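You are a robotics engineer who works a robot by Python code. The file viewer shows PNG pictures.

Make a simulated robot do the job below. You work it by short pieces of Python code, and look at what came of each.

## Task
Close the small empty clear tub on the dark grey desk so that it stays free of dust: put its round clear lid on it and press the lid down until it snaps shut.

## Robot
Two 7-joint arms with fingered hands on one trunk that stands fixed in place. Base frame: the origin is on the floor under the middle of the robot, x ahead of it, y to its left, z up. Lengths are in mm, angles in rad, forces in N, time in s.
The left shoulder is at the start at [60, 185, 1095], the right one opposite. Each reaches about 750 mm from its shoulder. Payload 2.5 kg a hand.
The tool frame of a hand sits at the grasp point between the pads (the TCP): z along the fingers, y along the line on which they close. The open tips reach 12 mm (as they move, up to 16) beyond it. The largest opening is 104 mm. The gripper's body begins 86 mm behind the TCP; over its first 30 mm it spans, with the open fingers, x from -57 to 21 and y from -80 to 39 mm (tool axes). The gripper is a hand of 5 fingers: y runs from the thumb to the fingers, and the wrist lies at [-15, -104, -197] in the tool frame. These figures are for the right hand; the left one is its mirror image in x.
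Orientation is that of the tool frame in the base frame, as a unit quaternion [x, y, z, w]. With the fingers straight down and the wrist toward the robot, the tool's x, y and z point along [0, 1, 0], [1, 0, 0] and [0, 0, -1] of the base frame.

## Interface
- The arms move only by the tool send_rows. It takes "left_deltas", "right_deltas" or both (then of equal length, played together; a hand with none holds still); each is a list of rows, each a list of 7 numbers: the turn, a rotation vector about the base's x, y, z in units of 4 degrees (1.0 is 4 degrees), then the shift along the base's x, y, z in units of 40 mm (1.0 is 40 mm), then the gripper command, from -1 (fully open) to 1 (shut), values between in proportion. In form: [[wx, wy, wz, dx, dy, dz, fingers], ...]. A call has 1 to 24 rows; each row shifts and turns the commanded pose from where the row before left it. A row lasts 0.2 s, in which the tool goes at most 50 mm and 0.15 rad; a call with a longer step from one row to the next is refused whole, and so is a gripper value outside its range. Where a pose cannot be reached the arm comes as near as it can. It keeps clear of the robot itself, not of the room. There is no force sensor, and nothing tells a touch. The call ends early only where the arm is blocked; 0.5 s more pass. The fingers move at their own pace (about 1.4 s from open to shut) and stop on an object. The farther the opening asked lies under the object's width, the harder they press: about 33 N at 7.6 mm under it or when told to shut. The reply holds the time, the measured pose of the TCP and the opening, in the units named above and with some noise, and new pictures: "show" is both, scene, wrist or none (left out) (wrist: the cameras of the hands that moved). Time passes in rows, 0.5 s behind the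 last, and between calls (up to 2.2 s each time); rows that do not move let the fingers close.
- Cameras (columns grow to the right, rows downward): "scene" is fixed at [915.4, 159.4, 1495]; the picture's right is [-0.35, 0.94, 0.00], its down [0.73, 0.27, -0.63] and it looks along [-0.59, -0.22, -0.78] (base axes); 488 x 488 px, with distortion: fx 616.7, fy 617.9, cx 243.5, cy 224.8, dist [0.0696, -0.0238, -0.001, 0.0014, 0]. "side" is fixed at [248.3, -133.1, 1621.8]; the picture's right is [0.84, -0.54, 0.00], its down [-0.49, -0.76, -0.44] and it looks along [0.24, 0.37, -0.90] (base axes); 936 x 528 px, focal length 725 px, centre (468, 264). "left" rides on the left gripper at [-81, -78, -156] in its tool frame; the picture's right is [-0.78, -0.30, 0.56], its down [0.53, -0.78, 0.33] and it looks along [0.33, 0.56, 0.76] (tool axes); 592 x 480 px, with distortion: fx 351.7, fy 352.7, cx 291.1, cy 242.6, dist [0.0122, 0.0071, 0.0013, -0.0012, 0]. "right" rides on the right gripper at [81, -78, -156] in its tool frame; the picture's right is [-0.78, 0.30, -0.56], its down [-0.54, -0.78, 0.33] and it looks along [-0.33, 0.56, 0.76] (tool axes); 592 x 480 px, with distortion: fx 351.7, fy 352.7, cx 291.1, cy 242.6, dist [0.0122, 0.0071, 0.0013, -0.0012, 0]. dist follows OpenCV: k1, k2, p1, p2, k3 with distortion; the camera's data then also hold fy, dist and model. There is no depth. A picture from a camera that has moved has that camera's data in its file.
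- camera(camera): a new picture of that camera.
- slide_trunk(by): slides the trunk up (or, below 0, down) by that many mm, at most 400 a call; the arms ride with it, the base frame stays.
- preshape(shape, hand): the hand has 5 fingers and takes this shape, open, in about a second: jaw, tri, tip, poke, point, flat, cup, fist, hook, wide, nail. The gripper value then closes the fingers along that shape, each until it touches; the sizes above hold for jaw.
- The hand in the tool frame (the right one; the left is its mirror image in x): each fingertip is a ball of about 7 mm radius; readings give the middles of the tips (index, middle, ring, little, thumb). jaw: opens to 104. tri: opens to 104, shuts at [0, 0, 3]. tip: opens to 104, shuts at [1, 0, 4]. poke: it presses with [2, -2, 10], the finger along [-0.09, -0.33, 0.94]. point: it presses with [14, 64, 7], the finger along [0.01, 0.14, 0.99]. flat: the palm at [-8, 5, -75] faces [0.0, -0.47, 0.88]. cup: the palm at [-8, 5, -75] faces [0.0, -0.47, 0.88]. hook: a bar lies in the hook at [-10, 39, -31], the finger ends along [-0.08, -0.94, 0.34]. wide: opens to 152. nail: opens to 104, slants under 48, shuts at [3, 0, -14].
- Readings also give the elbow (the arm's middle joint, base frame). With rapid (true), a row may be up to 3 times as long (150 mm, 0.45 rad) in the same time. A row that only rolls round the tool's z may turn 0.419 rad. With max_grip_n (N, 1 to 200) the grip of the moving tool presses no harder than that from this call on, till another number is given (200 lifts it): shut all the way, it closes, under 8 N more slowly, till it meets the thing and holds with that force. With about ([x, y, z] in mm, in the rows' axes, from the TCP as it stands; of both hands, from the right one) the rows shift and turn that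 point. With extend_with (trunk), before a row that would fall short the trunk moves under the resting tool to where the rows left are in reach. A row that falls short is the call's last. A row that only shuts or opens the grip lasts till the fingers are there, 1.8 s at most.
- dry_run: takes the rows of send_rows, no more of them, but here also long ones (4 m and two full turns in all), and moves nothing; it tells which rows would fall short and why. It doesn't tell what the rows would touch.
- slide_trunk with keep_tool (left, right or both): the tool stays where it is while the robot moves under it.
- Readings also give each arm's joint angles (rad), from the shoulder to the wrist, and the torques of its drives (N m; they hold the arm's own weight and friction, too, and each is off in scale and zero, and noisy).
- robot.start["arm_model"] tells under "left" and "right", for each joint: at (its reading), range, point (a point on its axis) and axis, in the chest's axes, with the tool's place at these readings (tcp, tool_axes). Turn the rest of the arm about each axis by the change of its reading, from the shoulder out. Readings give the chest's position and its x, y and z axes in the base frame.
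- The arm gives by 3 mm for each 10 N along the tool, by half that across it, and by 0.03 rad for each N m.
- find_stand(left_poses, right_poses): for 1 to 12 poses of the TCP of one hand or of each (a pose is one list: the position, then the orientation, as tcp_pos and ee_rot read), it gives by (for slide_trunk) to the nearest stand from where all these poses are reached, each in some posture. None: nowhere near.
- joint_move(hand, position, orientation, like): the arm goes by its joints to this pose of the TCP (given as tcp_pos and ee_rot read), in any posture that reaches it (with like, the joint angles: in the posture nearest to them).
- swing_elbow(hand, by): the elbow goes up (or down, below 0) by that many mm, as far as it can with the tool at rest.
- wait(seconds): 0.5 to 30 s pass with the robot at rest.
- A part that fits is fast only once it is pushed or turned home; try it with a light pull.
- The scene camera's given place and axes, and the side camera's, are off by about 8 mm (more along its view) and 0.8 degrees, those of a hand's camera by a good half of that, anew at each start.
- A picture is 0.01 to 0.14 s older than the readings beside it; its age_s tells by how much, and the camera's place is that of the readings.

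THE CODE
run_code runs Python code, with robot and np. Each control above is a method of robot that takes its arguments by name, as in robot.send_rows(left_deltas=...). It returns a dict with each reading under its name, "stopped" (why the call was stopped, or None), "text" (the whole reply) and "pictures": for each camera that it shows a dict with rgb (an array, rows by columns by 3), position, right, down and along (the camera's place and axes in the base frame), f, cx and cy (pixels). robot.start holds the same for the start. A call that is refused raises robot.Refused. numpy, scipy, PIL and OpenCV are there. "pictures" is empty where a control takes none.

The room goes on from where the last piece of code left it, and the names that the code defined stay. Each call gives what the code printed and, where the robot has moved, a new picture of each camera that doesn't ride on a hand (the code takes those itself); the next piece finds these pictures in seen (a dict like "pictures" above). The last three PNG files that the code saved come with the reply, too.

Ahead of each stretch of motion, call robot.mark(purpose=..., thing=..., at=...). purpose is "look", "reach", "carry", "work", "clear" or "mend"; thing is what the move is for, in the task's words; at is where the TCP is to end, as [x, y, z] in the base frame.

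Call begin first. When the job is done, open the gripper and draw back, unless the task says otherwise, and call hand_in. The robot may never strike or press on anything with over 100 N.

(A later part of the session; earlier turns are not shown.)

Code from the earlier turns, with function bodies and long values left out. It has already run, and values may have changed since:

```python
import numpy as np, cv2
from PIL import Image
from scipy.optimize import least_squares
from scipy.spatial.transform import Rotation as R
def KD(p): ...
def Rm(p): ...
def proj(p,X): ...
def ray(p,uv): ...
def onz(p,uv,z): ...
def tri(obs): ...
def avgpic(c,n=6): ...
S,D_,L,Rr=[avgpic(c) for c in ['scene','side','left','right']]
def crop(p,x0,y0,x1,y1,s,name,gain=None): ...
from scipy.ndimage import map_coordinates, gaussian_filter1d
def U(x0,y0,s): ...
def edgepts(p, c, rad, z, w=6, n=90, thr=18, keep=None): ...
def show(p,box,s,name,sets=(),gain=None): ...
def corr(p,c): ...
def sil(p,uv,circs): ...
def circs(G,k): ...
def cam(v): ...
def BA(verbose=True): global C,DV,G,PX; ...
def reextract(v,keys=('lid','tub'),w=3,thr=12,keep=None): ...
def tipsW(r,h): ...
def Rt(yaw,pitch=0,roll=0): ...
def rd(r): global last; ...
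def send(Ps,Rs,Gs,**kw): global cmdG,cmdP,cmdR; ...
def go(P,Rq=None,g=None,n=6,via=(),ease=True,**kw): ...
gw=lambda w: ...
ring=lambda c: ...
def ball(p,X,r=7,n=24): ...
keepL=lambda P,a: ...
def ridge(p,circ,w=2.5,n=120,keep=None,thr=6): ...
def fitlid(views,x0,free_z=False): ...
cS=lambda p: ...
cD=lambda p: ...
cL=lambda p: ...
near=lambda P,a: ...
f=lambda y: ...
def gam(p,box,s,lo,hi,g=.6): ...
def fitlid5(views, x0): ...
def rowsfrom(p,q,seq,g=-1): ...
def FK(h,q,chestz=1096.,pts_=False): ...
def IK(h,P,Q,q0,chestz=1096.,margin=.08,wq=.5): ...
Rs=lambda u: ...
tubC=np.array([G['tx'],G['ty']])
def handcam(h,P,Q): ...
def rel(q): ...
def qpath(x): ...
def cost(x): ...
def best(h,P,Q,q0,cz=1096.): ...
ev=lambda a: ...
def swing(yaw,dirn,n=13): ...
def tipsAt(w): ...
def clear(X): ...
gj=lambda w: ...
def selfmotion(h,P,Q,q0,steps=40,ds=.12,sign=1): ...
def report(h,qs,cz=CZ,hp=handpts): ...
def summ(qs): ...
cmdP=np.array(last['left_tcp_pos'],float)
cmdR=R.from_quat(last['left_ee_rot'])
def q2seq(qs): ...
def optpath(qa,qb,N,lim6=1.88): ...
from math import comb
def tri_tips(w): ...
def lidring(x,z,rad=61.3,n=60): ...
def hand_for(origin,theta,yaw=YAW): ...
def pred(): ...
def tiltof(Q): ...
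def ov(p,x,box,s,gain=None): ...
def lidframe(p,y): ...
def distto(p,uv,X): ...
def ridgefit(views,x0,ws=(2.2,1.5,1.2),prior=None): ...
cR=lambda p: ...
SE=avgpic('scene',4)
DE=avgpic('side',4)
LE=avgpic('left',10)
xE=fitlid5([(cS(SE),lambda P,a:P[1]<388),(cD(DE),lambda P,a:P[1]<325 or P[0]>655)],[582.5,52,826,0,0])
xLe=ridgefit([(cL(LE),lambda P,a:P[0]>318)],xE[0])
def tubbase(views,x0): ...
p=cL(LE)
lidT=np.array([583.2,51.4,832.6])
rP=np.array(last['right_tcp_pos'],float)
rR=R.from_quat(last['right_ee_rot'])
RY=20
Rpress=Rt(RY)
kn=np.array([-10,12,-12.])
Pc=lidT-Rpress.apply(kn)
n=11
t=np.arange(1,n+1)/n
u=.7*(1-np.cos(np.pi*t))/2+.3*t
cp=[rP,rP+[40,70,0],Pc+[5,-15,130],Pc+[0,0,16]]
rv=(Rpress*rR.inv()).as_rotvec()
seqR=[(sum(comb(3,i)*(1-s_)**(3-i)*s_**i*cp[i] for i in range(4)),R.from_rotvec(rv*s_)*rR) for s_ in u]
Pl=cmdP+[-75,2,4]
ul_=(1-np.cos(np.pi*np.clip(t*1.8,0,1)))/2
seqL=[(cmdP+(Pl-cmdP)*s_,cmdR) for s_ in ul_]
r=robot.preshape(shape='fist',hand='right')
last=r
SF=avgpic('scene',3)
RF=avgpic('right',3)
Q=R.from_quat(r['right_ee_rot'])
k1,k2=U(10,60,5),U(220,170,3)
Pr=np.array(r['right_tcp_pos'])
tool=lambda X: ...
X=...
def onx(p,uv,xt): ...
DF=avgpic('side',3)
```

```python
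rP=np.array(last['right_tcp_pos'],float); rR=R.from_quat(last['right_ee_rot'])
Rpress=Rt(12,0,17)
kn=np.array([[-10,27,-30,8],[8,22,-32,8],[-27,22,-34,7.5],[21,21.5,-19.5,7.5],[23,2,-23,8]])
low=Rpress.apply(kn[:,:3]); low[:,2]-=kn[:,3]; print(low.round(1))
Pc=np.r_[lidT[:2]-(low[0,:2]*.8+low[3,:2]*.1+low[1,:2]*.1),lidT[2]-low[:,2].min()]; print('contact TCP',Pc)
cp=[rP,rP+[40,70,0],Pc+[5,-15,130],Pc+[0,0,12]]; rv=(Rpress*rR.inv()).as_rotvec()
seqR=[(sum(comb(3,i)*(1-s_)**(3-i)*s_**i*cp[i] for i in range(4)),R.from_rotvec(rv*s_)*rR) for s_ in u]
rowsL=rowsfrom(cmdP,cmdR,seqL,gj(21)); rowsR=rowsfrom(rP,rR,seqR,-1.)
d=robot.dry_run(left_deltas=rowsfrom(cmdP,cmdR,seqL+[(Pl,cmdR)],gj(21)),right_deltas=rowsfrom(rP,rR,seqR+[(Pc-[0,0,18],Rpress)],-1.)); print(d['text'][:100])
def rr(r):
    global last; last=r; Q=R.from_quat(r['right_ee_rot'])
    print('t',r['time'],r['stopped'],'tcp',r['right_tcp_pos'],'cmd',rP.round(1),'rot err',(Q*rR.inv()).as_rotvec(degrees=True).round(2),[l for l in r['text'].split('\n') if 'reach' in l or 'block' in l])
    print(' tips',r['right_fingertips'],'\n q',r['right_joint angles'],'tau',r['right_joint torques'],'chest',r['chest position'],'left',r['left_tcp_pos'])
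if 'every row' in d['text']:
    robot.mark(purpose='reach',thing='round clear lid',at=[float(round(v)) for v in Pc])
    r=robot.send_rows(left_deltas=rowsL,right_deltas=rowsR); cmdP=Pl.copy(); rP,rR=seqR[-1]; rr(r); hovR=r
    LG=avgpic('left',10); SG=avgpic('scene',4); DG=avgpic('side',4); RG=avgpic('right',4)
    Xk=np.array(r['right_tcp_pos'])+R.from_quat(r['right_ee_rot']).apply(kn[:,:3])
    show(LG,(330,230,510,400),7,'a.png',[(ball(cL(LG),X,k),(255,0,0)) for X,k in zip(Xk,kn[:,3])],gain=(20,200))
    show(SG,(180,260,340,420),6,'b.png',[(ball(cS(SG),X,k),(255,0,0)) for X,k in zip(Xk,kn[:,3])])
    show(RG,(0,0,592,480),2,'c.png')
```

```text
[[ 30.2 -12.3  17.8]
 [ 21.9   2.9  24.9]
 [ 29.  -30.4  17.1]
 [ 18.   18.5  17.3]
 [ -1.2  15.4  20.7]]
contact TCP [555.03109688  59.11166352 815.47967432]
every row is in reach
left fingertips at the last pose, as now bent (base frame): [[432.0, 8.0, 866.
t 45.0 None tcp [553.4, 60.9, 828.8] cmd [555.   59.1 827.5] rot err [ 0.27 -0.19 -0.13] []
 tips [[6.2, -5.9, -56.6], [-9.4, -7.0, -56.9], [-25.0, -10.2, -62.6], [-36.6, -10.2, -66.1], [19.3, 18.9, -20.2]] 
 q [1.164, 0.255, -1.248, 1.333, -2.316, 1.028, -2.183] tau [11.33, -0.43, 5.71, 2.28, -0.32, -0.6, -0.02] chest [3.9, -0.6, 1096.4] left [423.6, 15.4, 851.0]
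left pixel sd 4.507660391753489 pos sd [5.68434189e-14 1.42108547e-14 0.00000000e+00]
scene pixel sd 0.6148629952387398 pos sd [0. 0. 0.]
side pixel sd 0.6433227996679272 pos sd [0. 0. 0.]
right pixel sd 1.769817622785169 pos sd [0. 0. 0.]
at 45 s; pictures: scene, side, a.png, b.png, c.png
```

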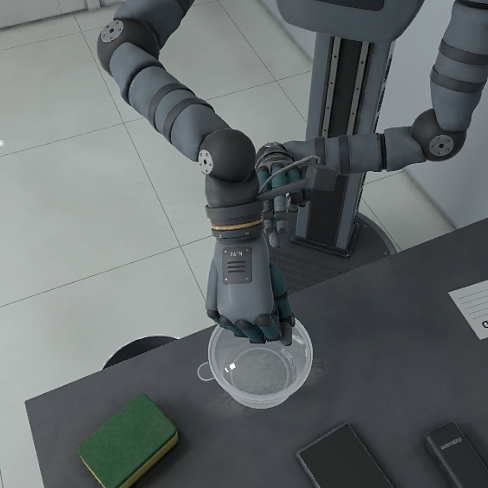

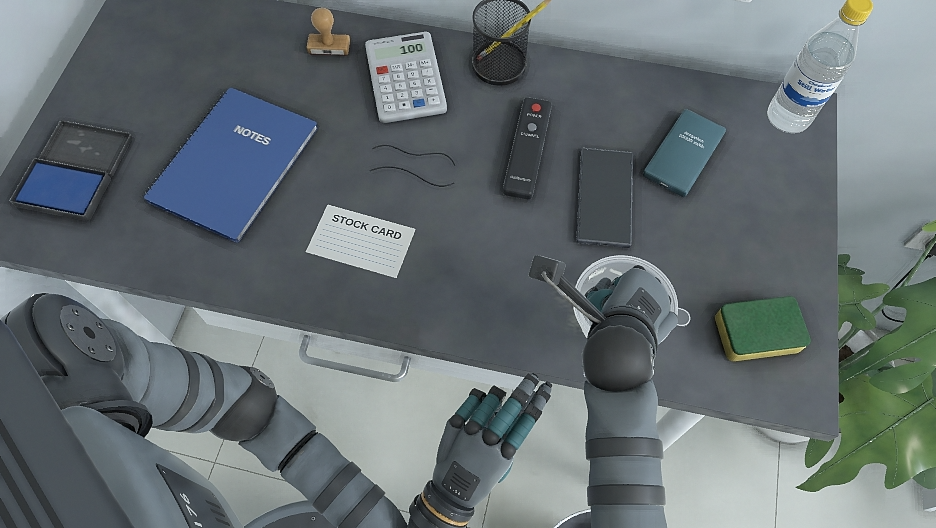

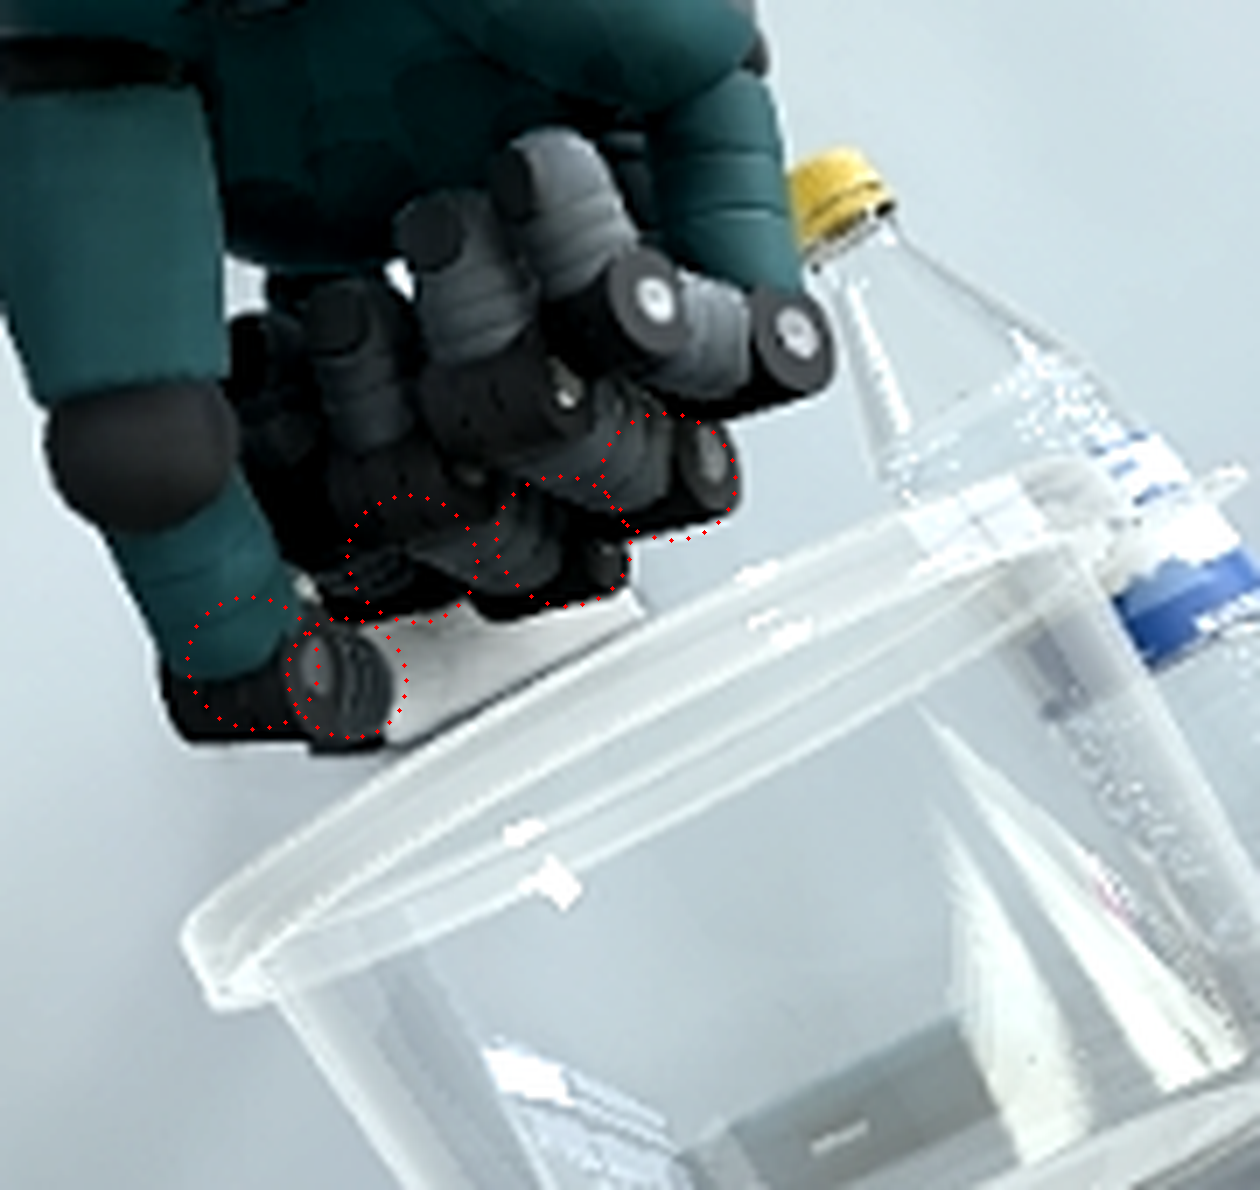

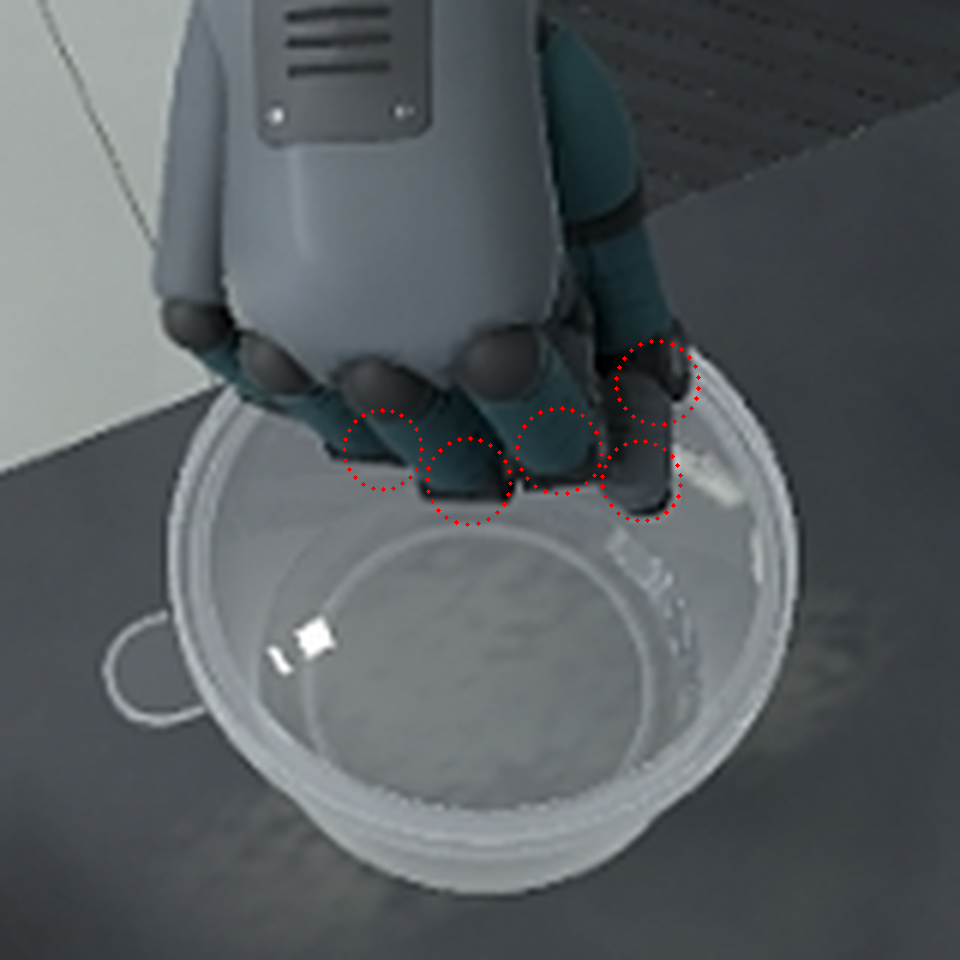

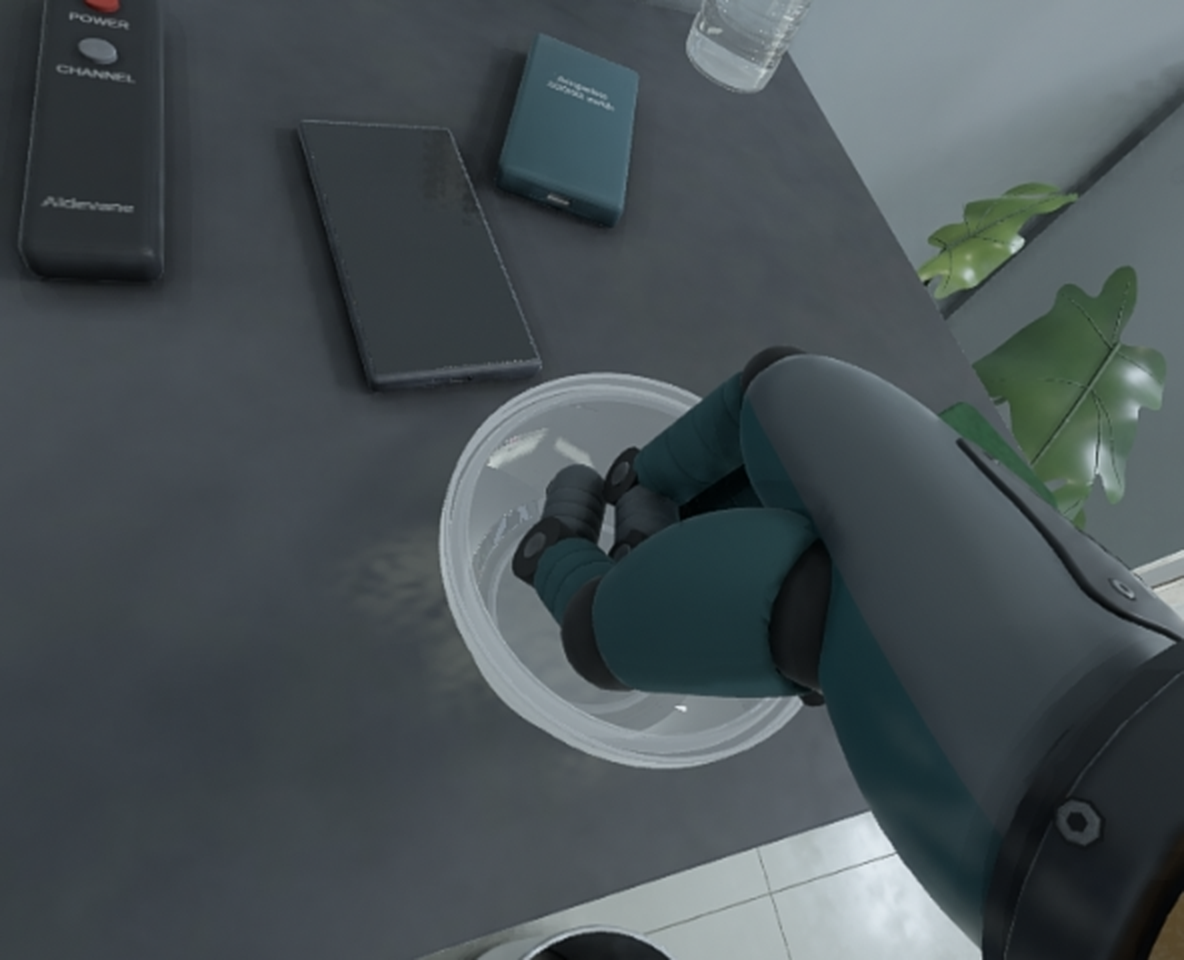

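```python
robot.mark(purpose='work',thing='round clear lid',at=[558,59,813])
def rsend(Ps):
    global rP
    r=robot.send_rows(right_deltas=rowsfrom(rP,rR,[(P,rR) for P in Ps],-1.)); rP=np.array(Ps[-1],float); rr(r); return r
p0=rP.copy()
r=rsend([p0+d for d in ([1.5,0,-4],[3,0,-8.5],[3.5,0,-12],[3.5,0,-15],[3.5,0,-18],[3.5,0,-20.5],[3.5,0,-22])]); press1=r
LH=avgpic('left',10)
def cmpL(ps,name):
    Image.fromarray(np.vstack([np.hstack([gam(p,(350,335,400,385),12,115,215,1),gam(p,(455,285,505,335),12,115,215,1)]) for p in ps])).save(name)
cmpL([LG,LH],'a.png')
show(LH,(330,230,510,400),7,'b.png',gain=(20,215))
for nm,p in(('before',LG),('pressed',LH)): print(nm,ridgefit([(cL(p),None)],[582,51.5,825.5,0,0],ws=(1.5,1.2,1.))[:3],p['position'])
```

```text
t 46.9 None tcp [558.2, 63.1, 814.9] cmd [558.5  59.1 805.5] rot err [ 0.78 -1.06 -0.02] []
 tips [[6.0, -4.8, -58.2], [-9.4, -7.0, -56.9], [-25.0, -9.1, -63.0], [-36.6, -9.2, -67.2], [20.7, 19.3, -22.1]] 
 q [1.141, 0.237, -1.26, 1.276, -2.332, 0.962, -2.204] tau [5.7, 0.38, 1.5, 0.16, 0.05, 0.79, -0.18] chest [3.0, -0.2, 1095.4] left [423.5, 15.3, 850.9]
left pixel sd 6.398014996098342 pos sd [0.00000000e+00 1.42108547e-14 1.13686838e-13]
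before (array([5.8165e+02, 5.2140e+01, 8.2548e+02, 9.0000e-02, 1.4000e-01]), np.float64(0.11), [72, 74]) [ 304.6 -121.7  789. ]
pressed (array([ 5.8201e+02,  5.1930e+01,  8.2492e+02, -1.4000e-01,  1.7000e-01]), np.float64(0.11), [68, 76]) [ 304.5 -121.8  788.8]
at 47 s; pictures: scene, side, a.png, b.png
```

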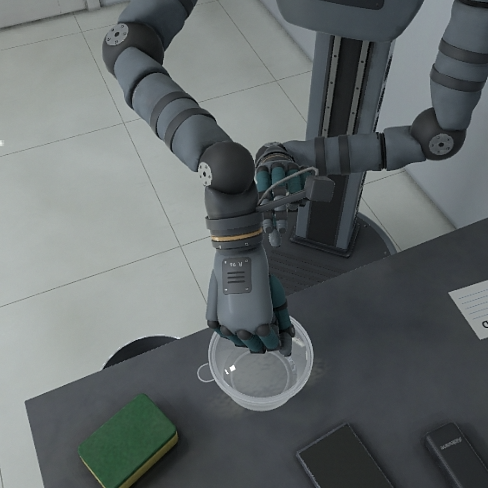

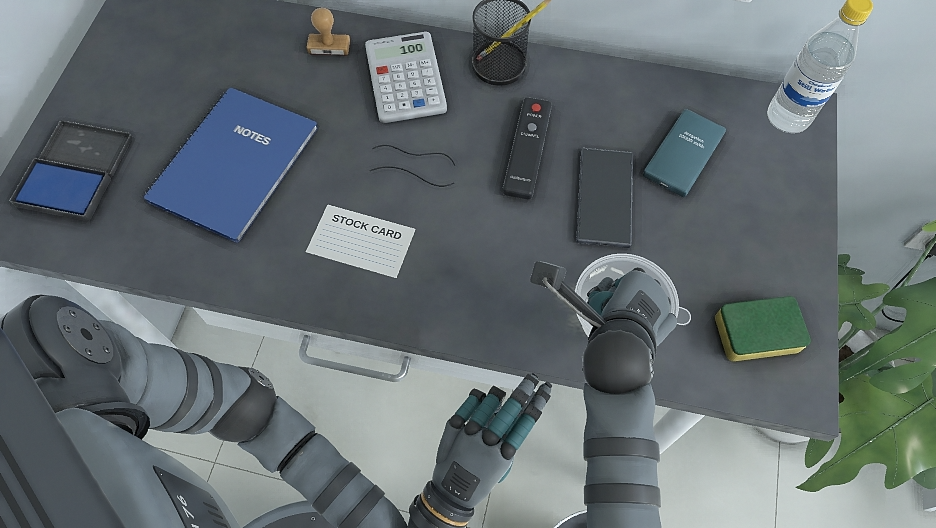

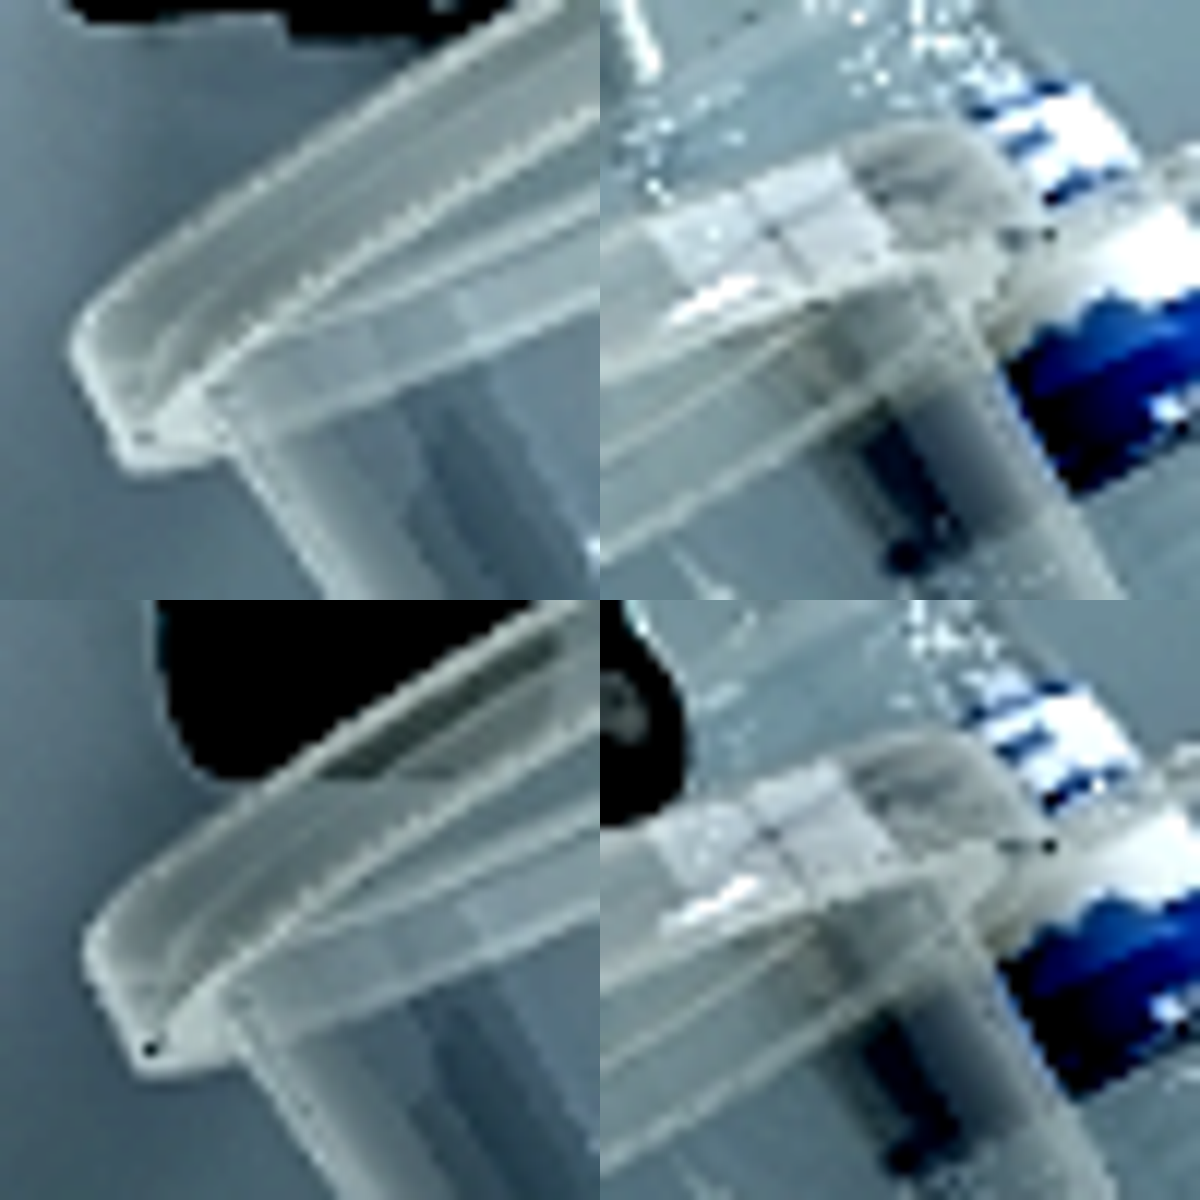

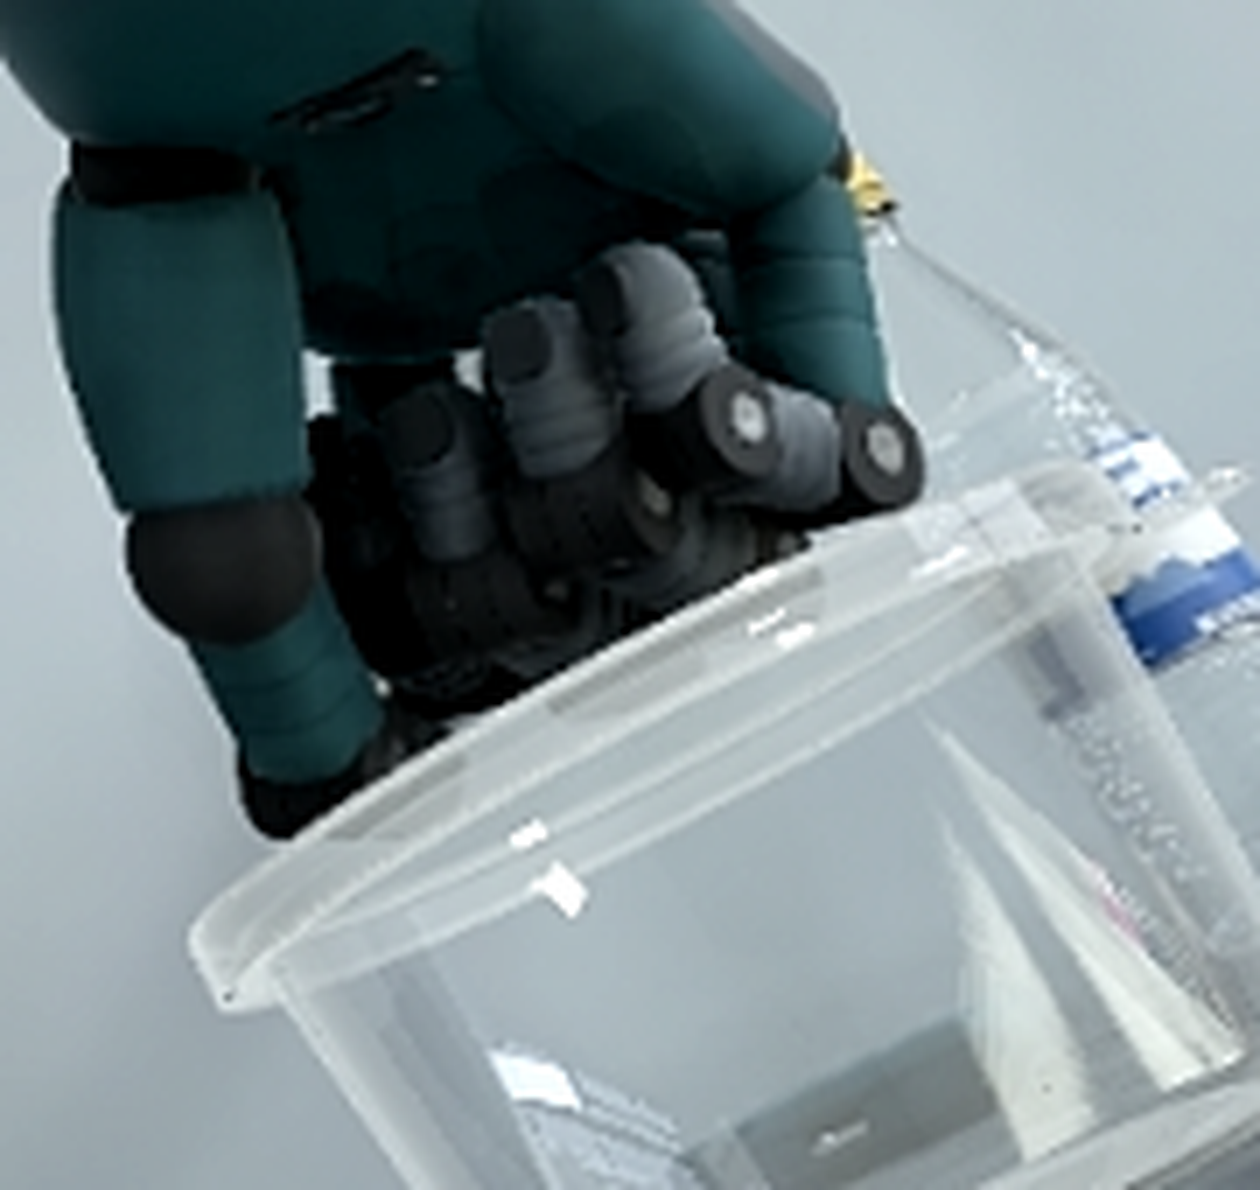

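```python
def force(r,r0):
    q=np.array(r['right_joint angles']); P,Q=FK('right',q); Xc=np.array([583,55,832.])
    off=Q.inv().apply(Xc-np.array(r['right_tcp_pos']))
    pos=lambda q:(lambda P,Q:P+Q.apply(off))(*FK('right',q))
    J=np.array([(pos(q+1e-5*np.eye(7)[i])-pos(q))/1e-5 for i in range(7)]).T/1000
    dt=np.array(r['right_joint torques'])-np.array(r0['right_joint torques'])
    F=np.linalg.lstsq(J.T,-dt,rcond=None)[0]
    print('F on hand',F.round(1),'z levers',J[2].round(3),'dtau',dt.round(2),'per joint',(-dt/J[2]).round(1))
force(press1,hovR)
def profile(p,ang,pc,zs=np.arange(818,838,.1),cen=(582,52),rad=60.8,da=6):
    g=p['rgb'].astype(float).mean(2); out=0
    for a_ in np.arange(ang-da,ang+da+.1,1.):
        X=np.c_[np.full(len(zs),cen[0]+rad*np.cos(np.radians(a_))),np.full(len(zs),cen[1]+rad*np.sin(np.radians(a_))),zs]
        uv=proj(pc,X); out=out+map_coordinates(g,[uv[:,1],uv[:,0]],order=3)
    return zs,out/out.mean()
def plotprof(ps,angs,name):
    im=np.full((400*len(angs),1100,3),255,np.uint8)
    for k,ang in enumerate(angs):
        for p,col in zip(ps,[(0,0,255),(255,0,0),(0,160,0),(200,0,200),(0,0,0)]):
            zs,v=profile(p,ang,cL(LG))
            cv2.polylines(im,[np.c_[50+(zs-818)*50,400*k+200-(v-1)*1200].astype(np.int32)],False,col,2)
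        for z in range(818,839): cv2.line(im,(50+(z-818)*50,400*k+370),(50+(z-818)*50,400*k+380),(0,0,0)); cv2.putText(im,str(z),(35+(z-818)*50,400*k+395),0,.45,(0,0,0))
    Image.fromarray(im).save(name)
plotprof([LG,LH],[165,205,235],'a.png')
```

```text
F on hand [-1.5 -1.2 12.1] z levers [ 0.522 -0.1    0.335  0.177 -0.045 -0.132  0.006] dtau [-5.63  0.81 -4.21 -2.12  0.37  1.39 -0.16] per joint [10.8  8.1 12.6 12.   8.3 10.5 26.8]
at 47 s; pictures: a.png
```

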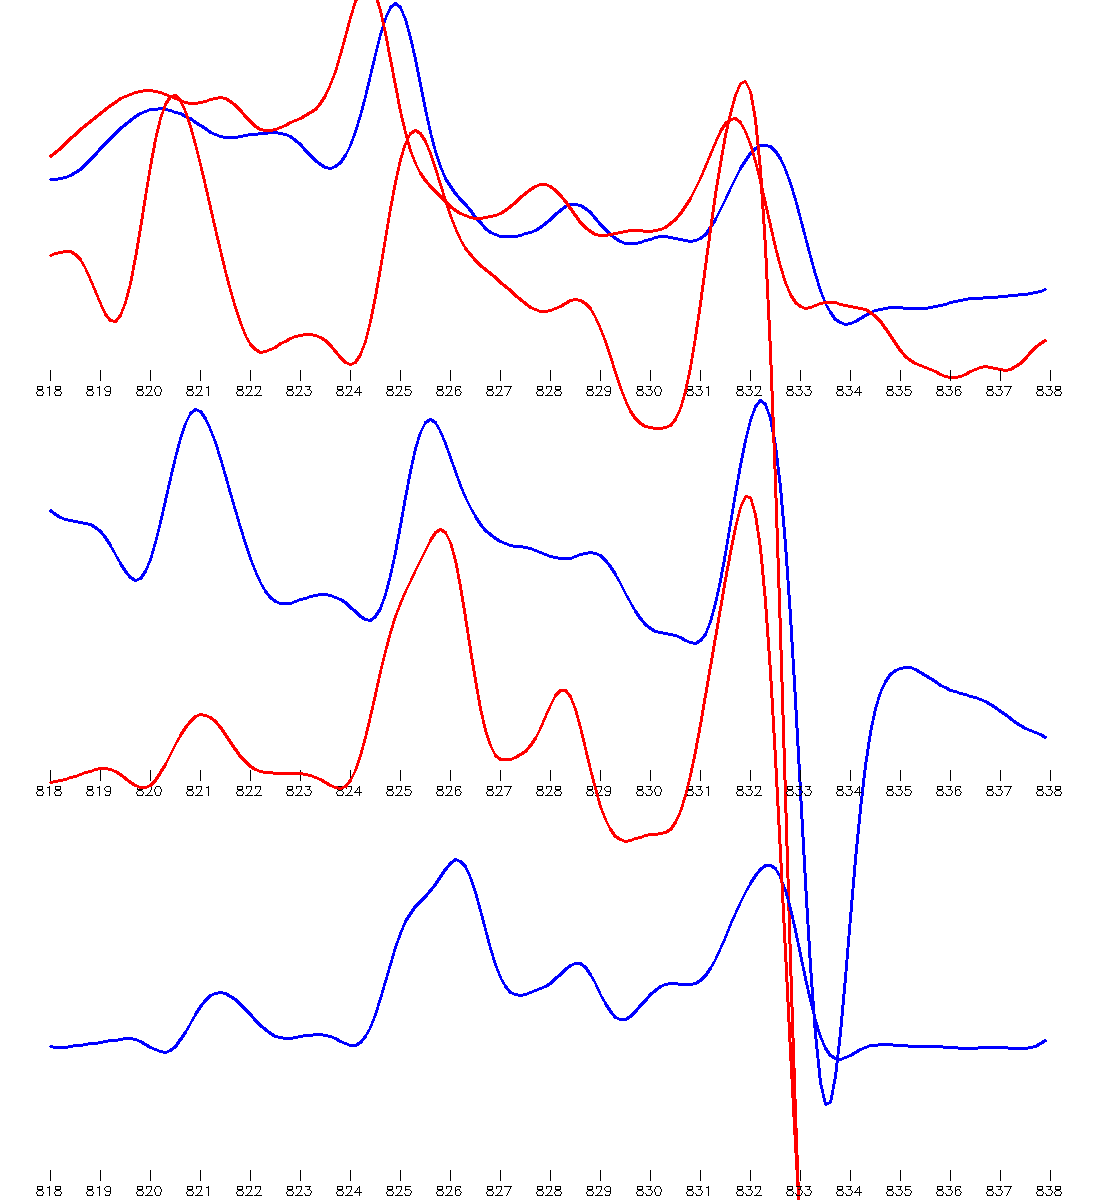

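```python
p0=rP.copy()
r=rsend([p0+[0,-.3*k,-z] for k,z in enumerate((2,4.5,6.2,7))]); press2=r; force(r,hovR)
LI=avgpic('left',10)
cmpL([LG,LI],'a.png')
def peaks(p):
    o=[]
    for ang in (160,175,205,225,240):
        zs,v=profile(p,ang,cL(LG)); d=gaussian_filter1d(v,1.5); dd=-np.gradient(np.gradient(gaussian_filter1d(v,3)))
        o.append((ang,[round(float(zs[i]),1) for i in range(5,len(zs)-5) if dd[i]>dd[i-1] and dd[i]>=dd[i+1] and dd[i]>4e-4 and 822<zs[i]<834]))
    return o
for nm,p in(('before',LG),('12N',LH),('now',LI)): print(nm,peaks(p),ridgefit([(cL(p),None)],[582,51.5,825,0,0],ws=(1.8,1.2,1.))[0])
```

```text
t 48.2 None tcp [559.5, 63.7, 815.1] cmd [558.5  58.2 798.5] rot err [ 1.16 -1.54  0.15] []
 tips [[6.8, -4.9, -57.5], [-9.4, -7.0, -56.9], [-25.3, -9.6, -63.1], [-36.6, -9.2, -67.2], [19.8, 19.9, -21.1]] 
 q [1.14, 0.234, -1.26, 1.267, -2.334, 0.948, -2.208] tau [1.25, 1.78, -1.03, -2.04, 0.14, 1.66, -0.44] chest [1.3, -0.8, 1095.8] left [422.5, 15.6, 850.5]
F on hand [-4.7 -1.8 21.9] z levers [ 0.523 -0.101  0.334  0.178 -0.044 -0.132  0.006] dtau [-10.08   2.21  -6.74  -4.32   0.46   2.26  -0.42] per joint [19.3 22.  20.2 24.3 10.6 17.1 68.2]
left pixel sd 6.351200853849037 pos sd [5.68434189e-14 0.00000000e+00 1.13686838e-13]
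before [(160, [822.3, 824.9, 828.3, 832.6]), (175, [822.7, 825.3, 828.9, 832.1]), (205, [823.5, 825.5, 829.0, 832.4]), (225, [826.2, 828.6, 830.3, 832.6]), (240, [825.1, 826.6, 828.4, 831.9])] [5.8310e+02 5.3530e+01 8.2568e+02 4.0000e-02 1.6000e-01]
12N [(160, [824.3, 827.7, 831.9]), (175, [823.0, 824.8, 828.4, 832.0]), (205, [823.2, 825.2, 828.7, 832.2]), (225, [825.9, 828.2, 832.1]), (240, [824.8, 826.4, 828.3, 832.2])] [ 5.8222e+02  5.2170e+01  8.2495e+02 -1.6000e-01  1.7000e-01]
now [(160, [823.9, 827.3, 831.6]), (175, [822.7, 824.4, 828.0, 831.6, 833.7]), (205, [822.9, 824.8, 828.3, 831.8]), (225, [824.6, 825.6, 827.7, 831.7, 833.6]), (240, [824.4, 825.9, 827.8, 831.9])] [ 5.7832e+02  4.7030e+01  8.2447e+02  1.7000e-01 -1.6900e+00]
at 48 s; pictures: scene, side, a.png
```

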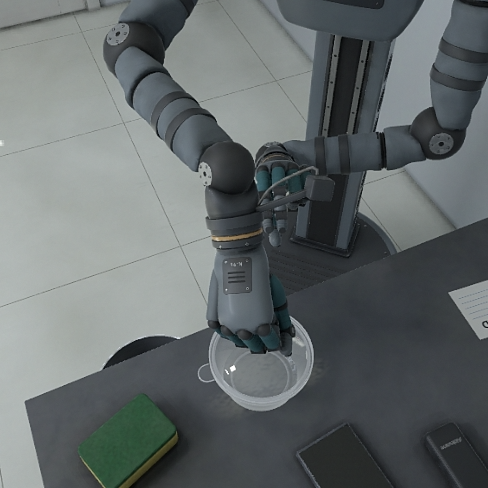

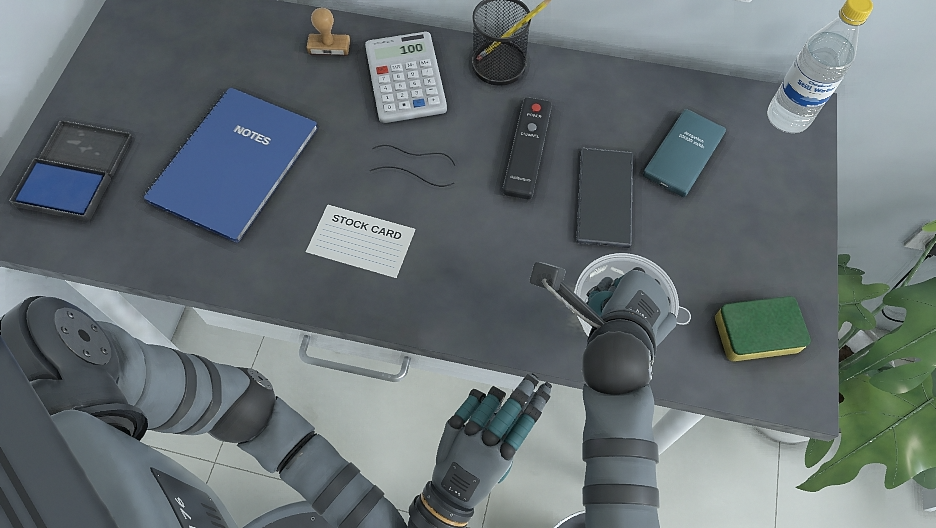

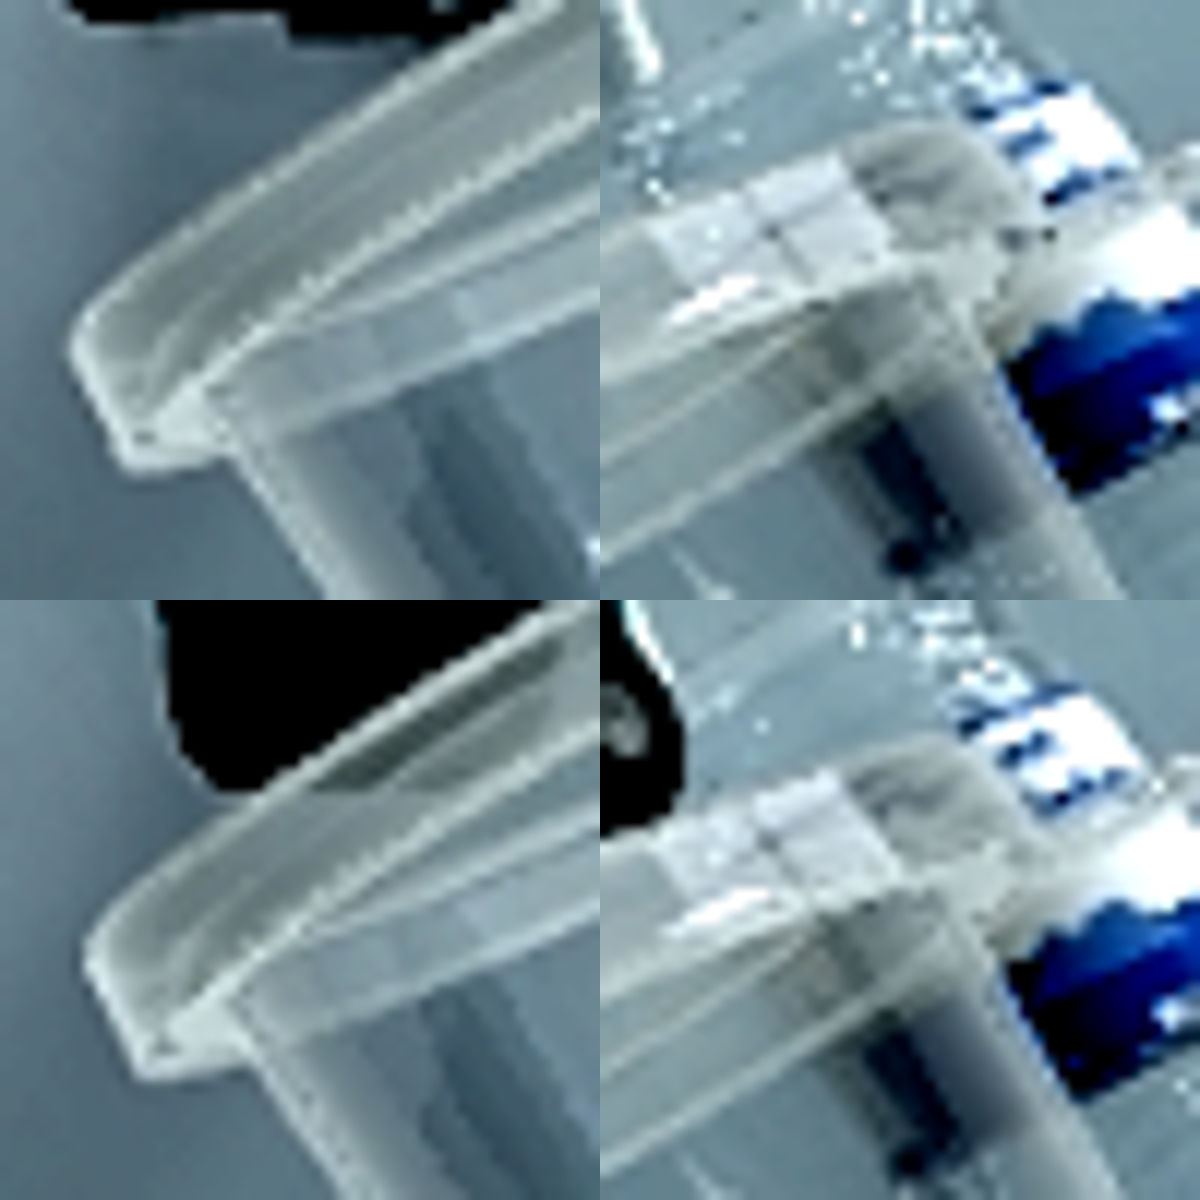

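```python
p0=rP.copy()
r=rsend([p0+np.array([-.15,-.2,-1])*z for z in (2.5,5.5,8,9.5)]); press3=r; force(r,hovR)
LJ=avgpic('left',10)
cmpL([LG,LJ],'a.png')
for nm,p in(('before',LG),('22N',LI),('now',LJ)): print(nm,peaks(p))
show(LJ,(330,230,510,420),6,'b.png',gain=(20,215))
```

```text
t 49.5 None tcp [560.4, 64.3, 814.0] cmd [557.1  56.3 789. ] rot err [ 1.68 -2.39  0.19] []
 tips [[6.8, -4.9, -57.5], [-9.8, -6.7, -56.6], [-25.3, -9.6, -63.1], [-36.6, -9.2, -67.2], [19.7, 19.2, -20.7]] 
 q [1.112, 0.234, -1.229, 1.269, -2.361, 0.939, -2.225] tau [-4.89, 3.77, -5.46, -4.72, 0.31, 3.54, -0.55] chest [-2.7, -0.3, 1095.7] left [420.9, 14.5, 850.4]
F on hand [-4.3 -0.6 33.8] z levers [ 0.524 -0.106  0.331  0.191 -0.042 -0.135  0.006] dtau [-16.22   4.2  -11.17  -7.     0.63   4.14  -0.53] per joint [31.  39.5 33.8 36.7 15.  30.7 84.7]
left pixel sd 6.04868958378982 pos sd [5.68434189e-14 1.42108547e-14 1.13686838e-13]
before [(160, [822.3, 824.9, 828.3, 832.6]), (175, [822.7, 825.3, 828.9, 832.1]), (205, [823.5, 825.5, 829.0, 832.4]), (225, [826.2, 828.6, 830.3, 832.6]), (240, [825.1, 826.6, 828.4, 831.9])]
22N [(160, [823.9, 827.3, 831.6]), (175, [822.7, 824.4, 828.0, 831.6, 833.7]), (205, [822.9, 824.8, 828.3, 831.8]), (225, [824.6, 825.6, 827.7, 831.7, 833.6]), (240, [824.4, 825.9, 827.8, 831.9])]
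now [(160, [822.8, 826.0, 830.3]), (175, [823.2, 826.8, 830.5]), (205, [823.7, 827.2, 830.6]), (225, [824.4, 826.7, 830.5, 832.6, 833.9]), (240, [823.4, 825.0, 826.7, 830.5])]
at 49 s; pictures: scene, side, a.png, b.png
```

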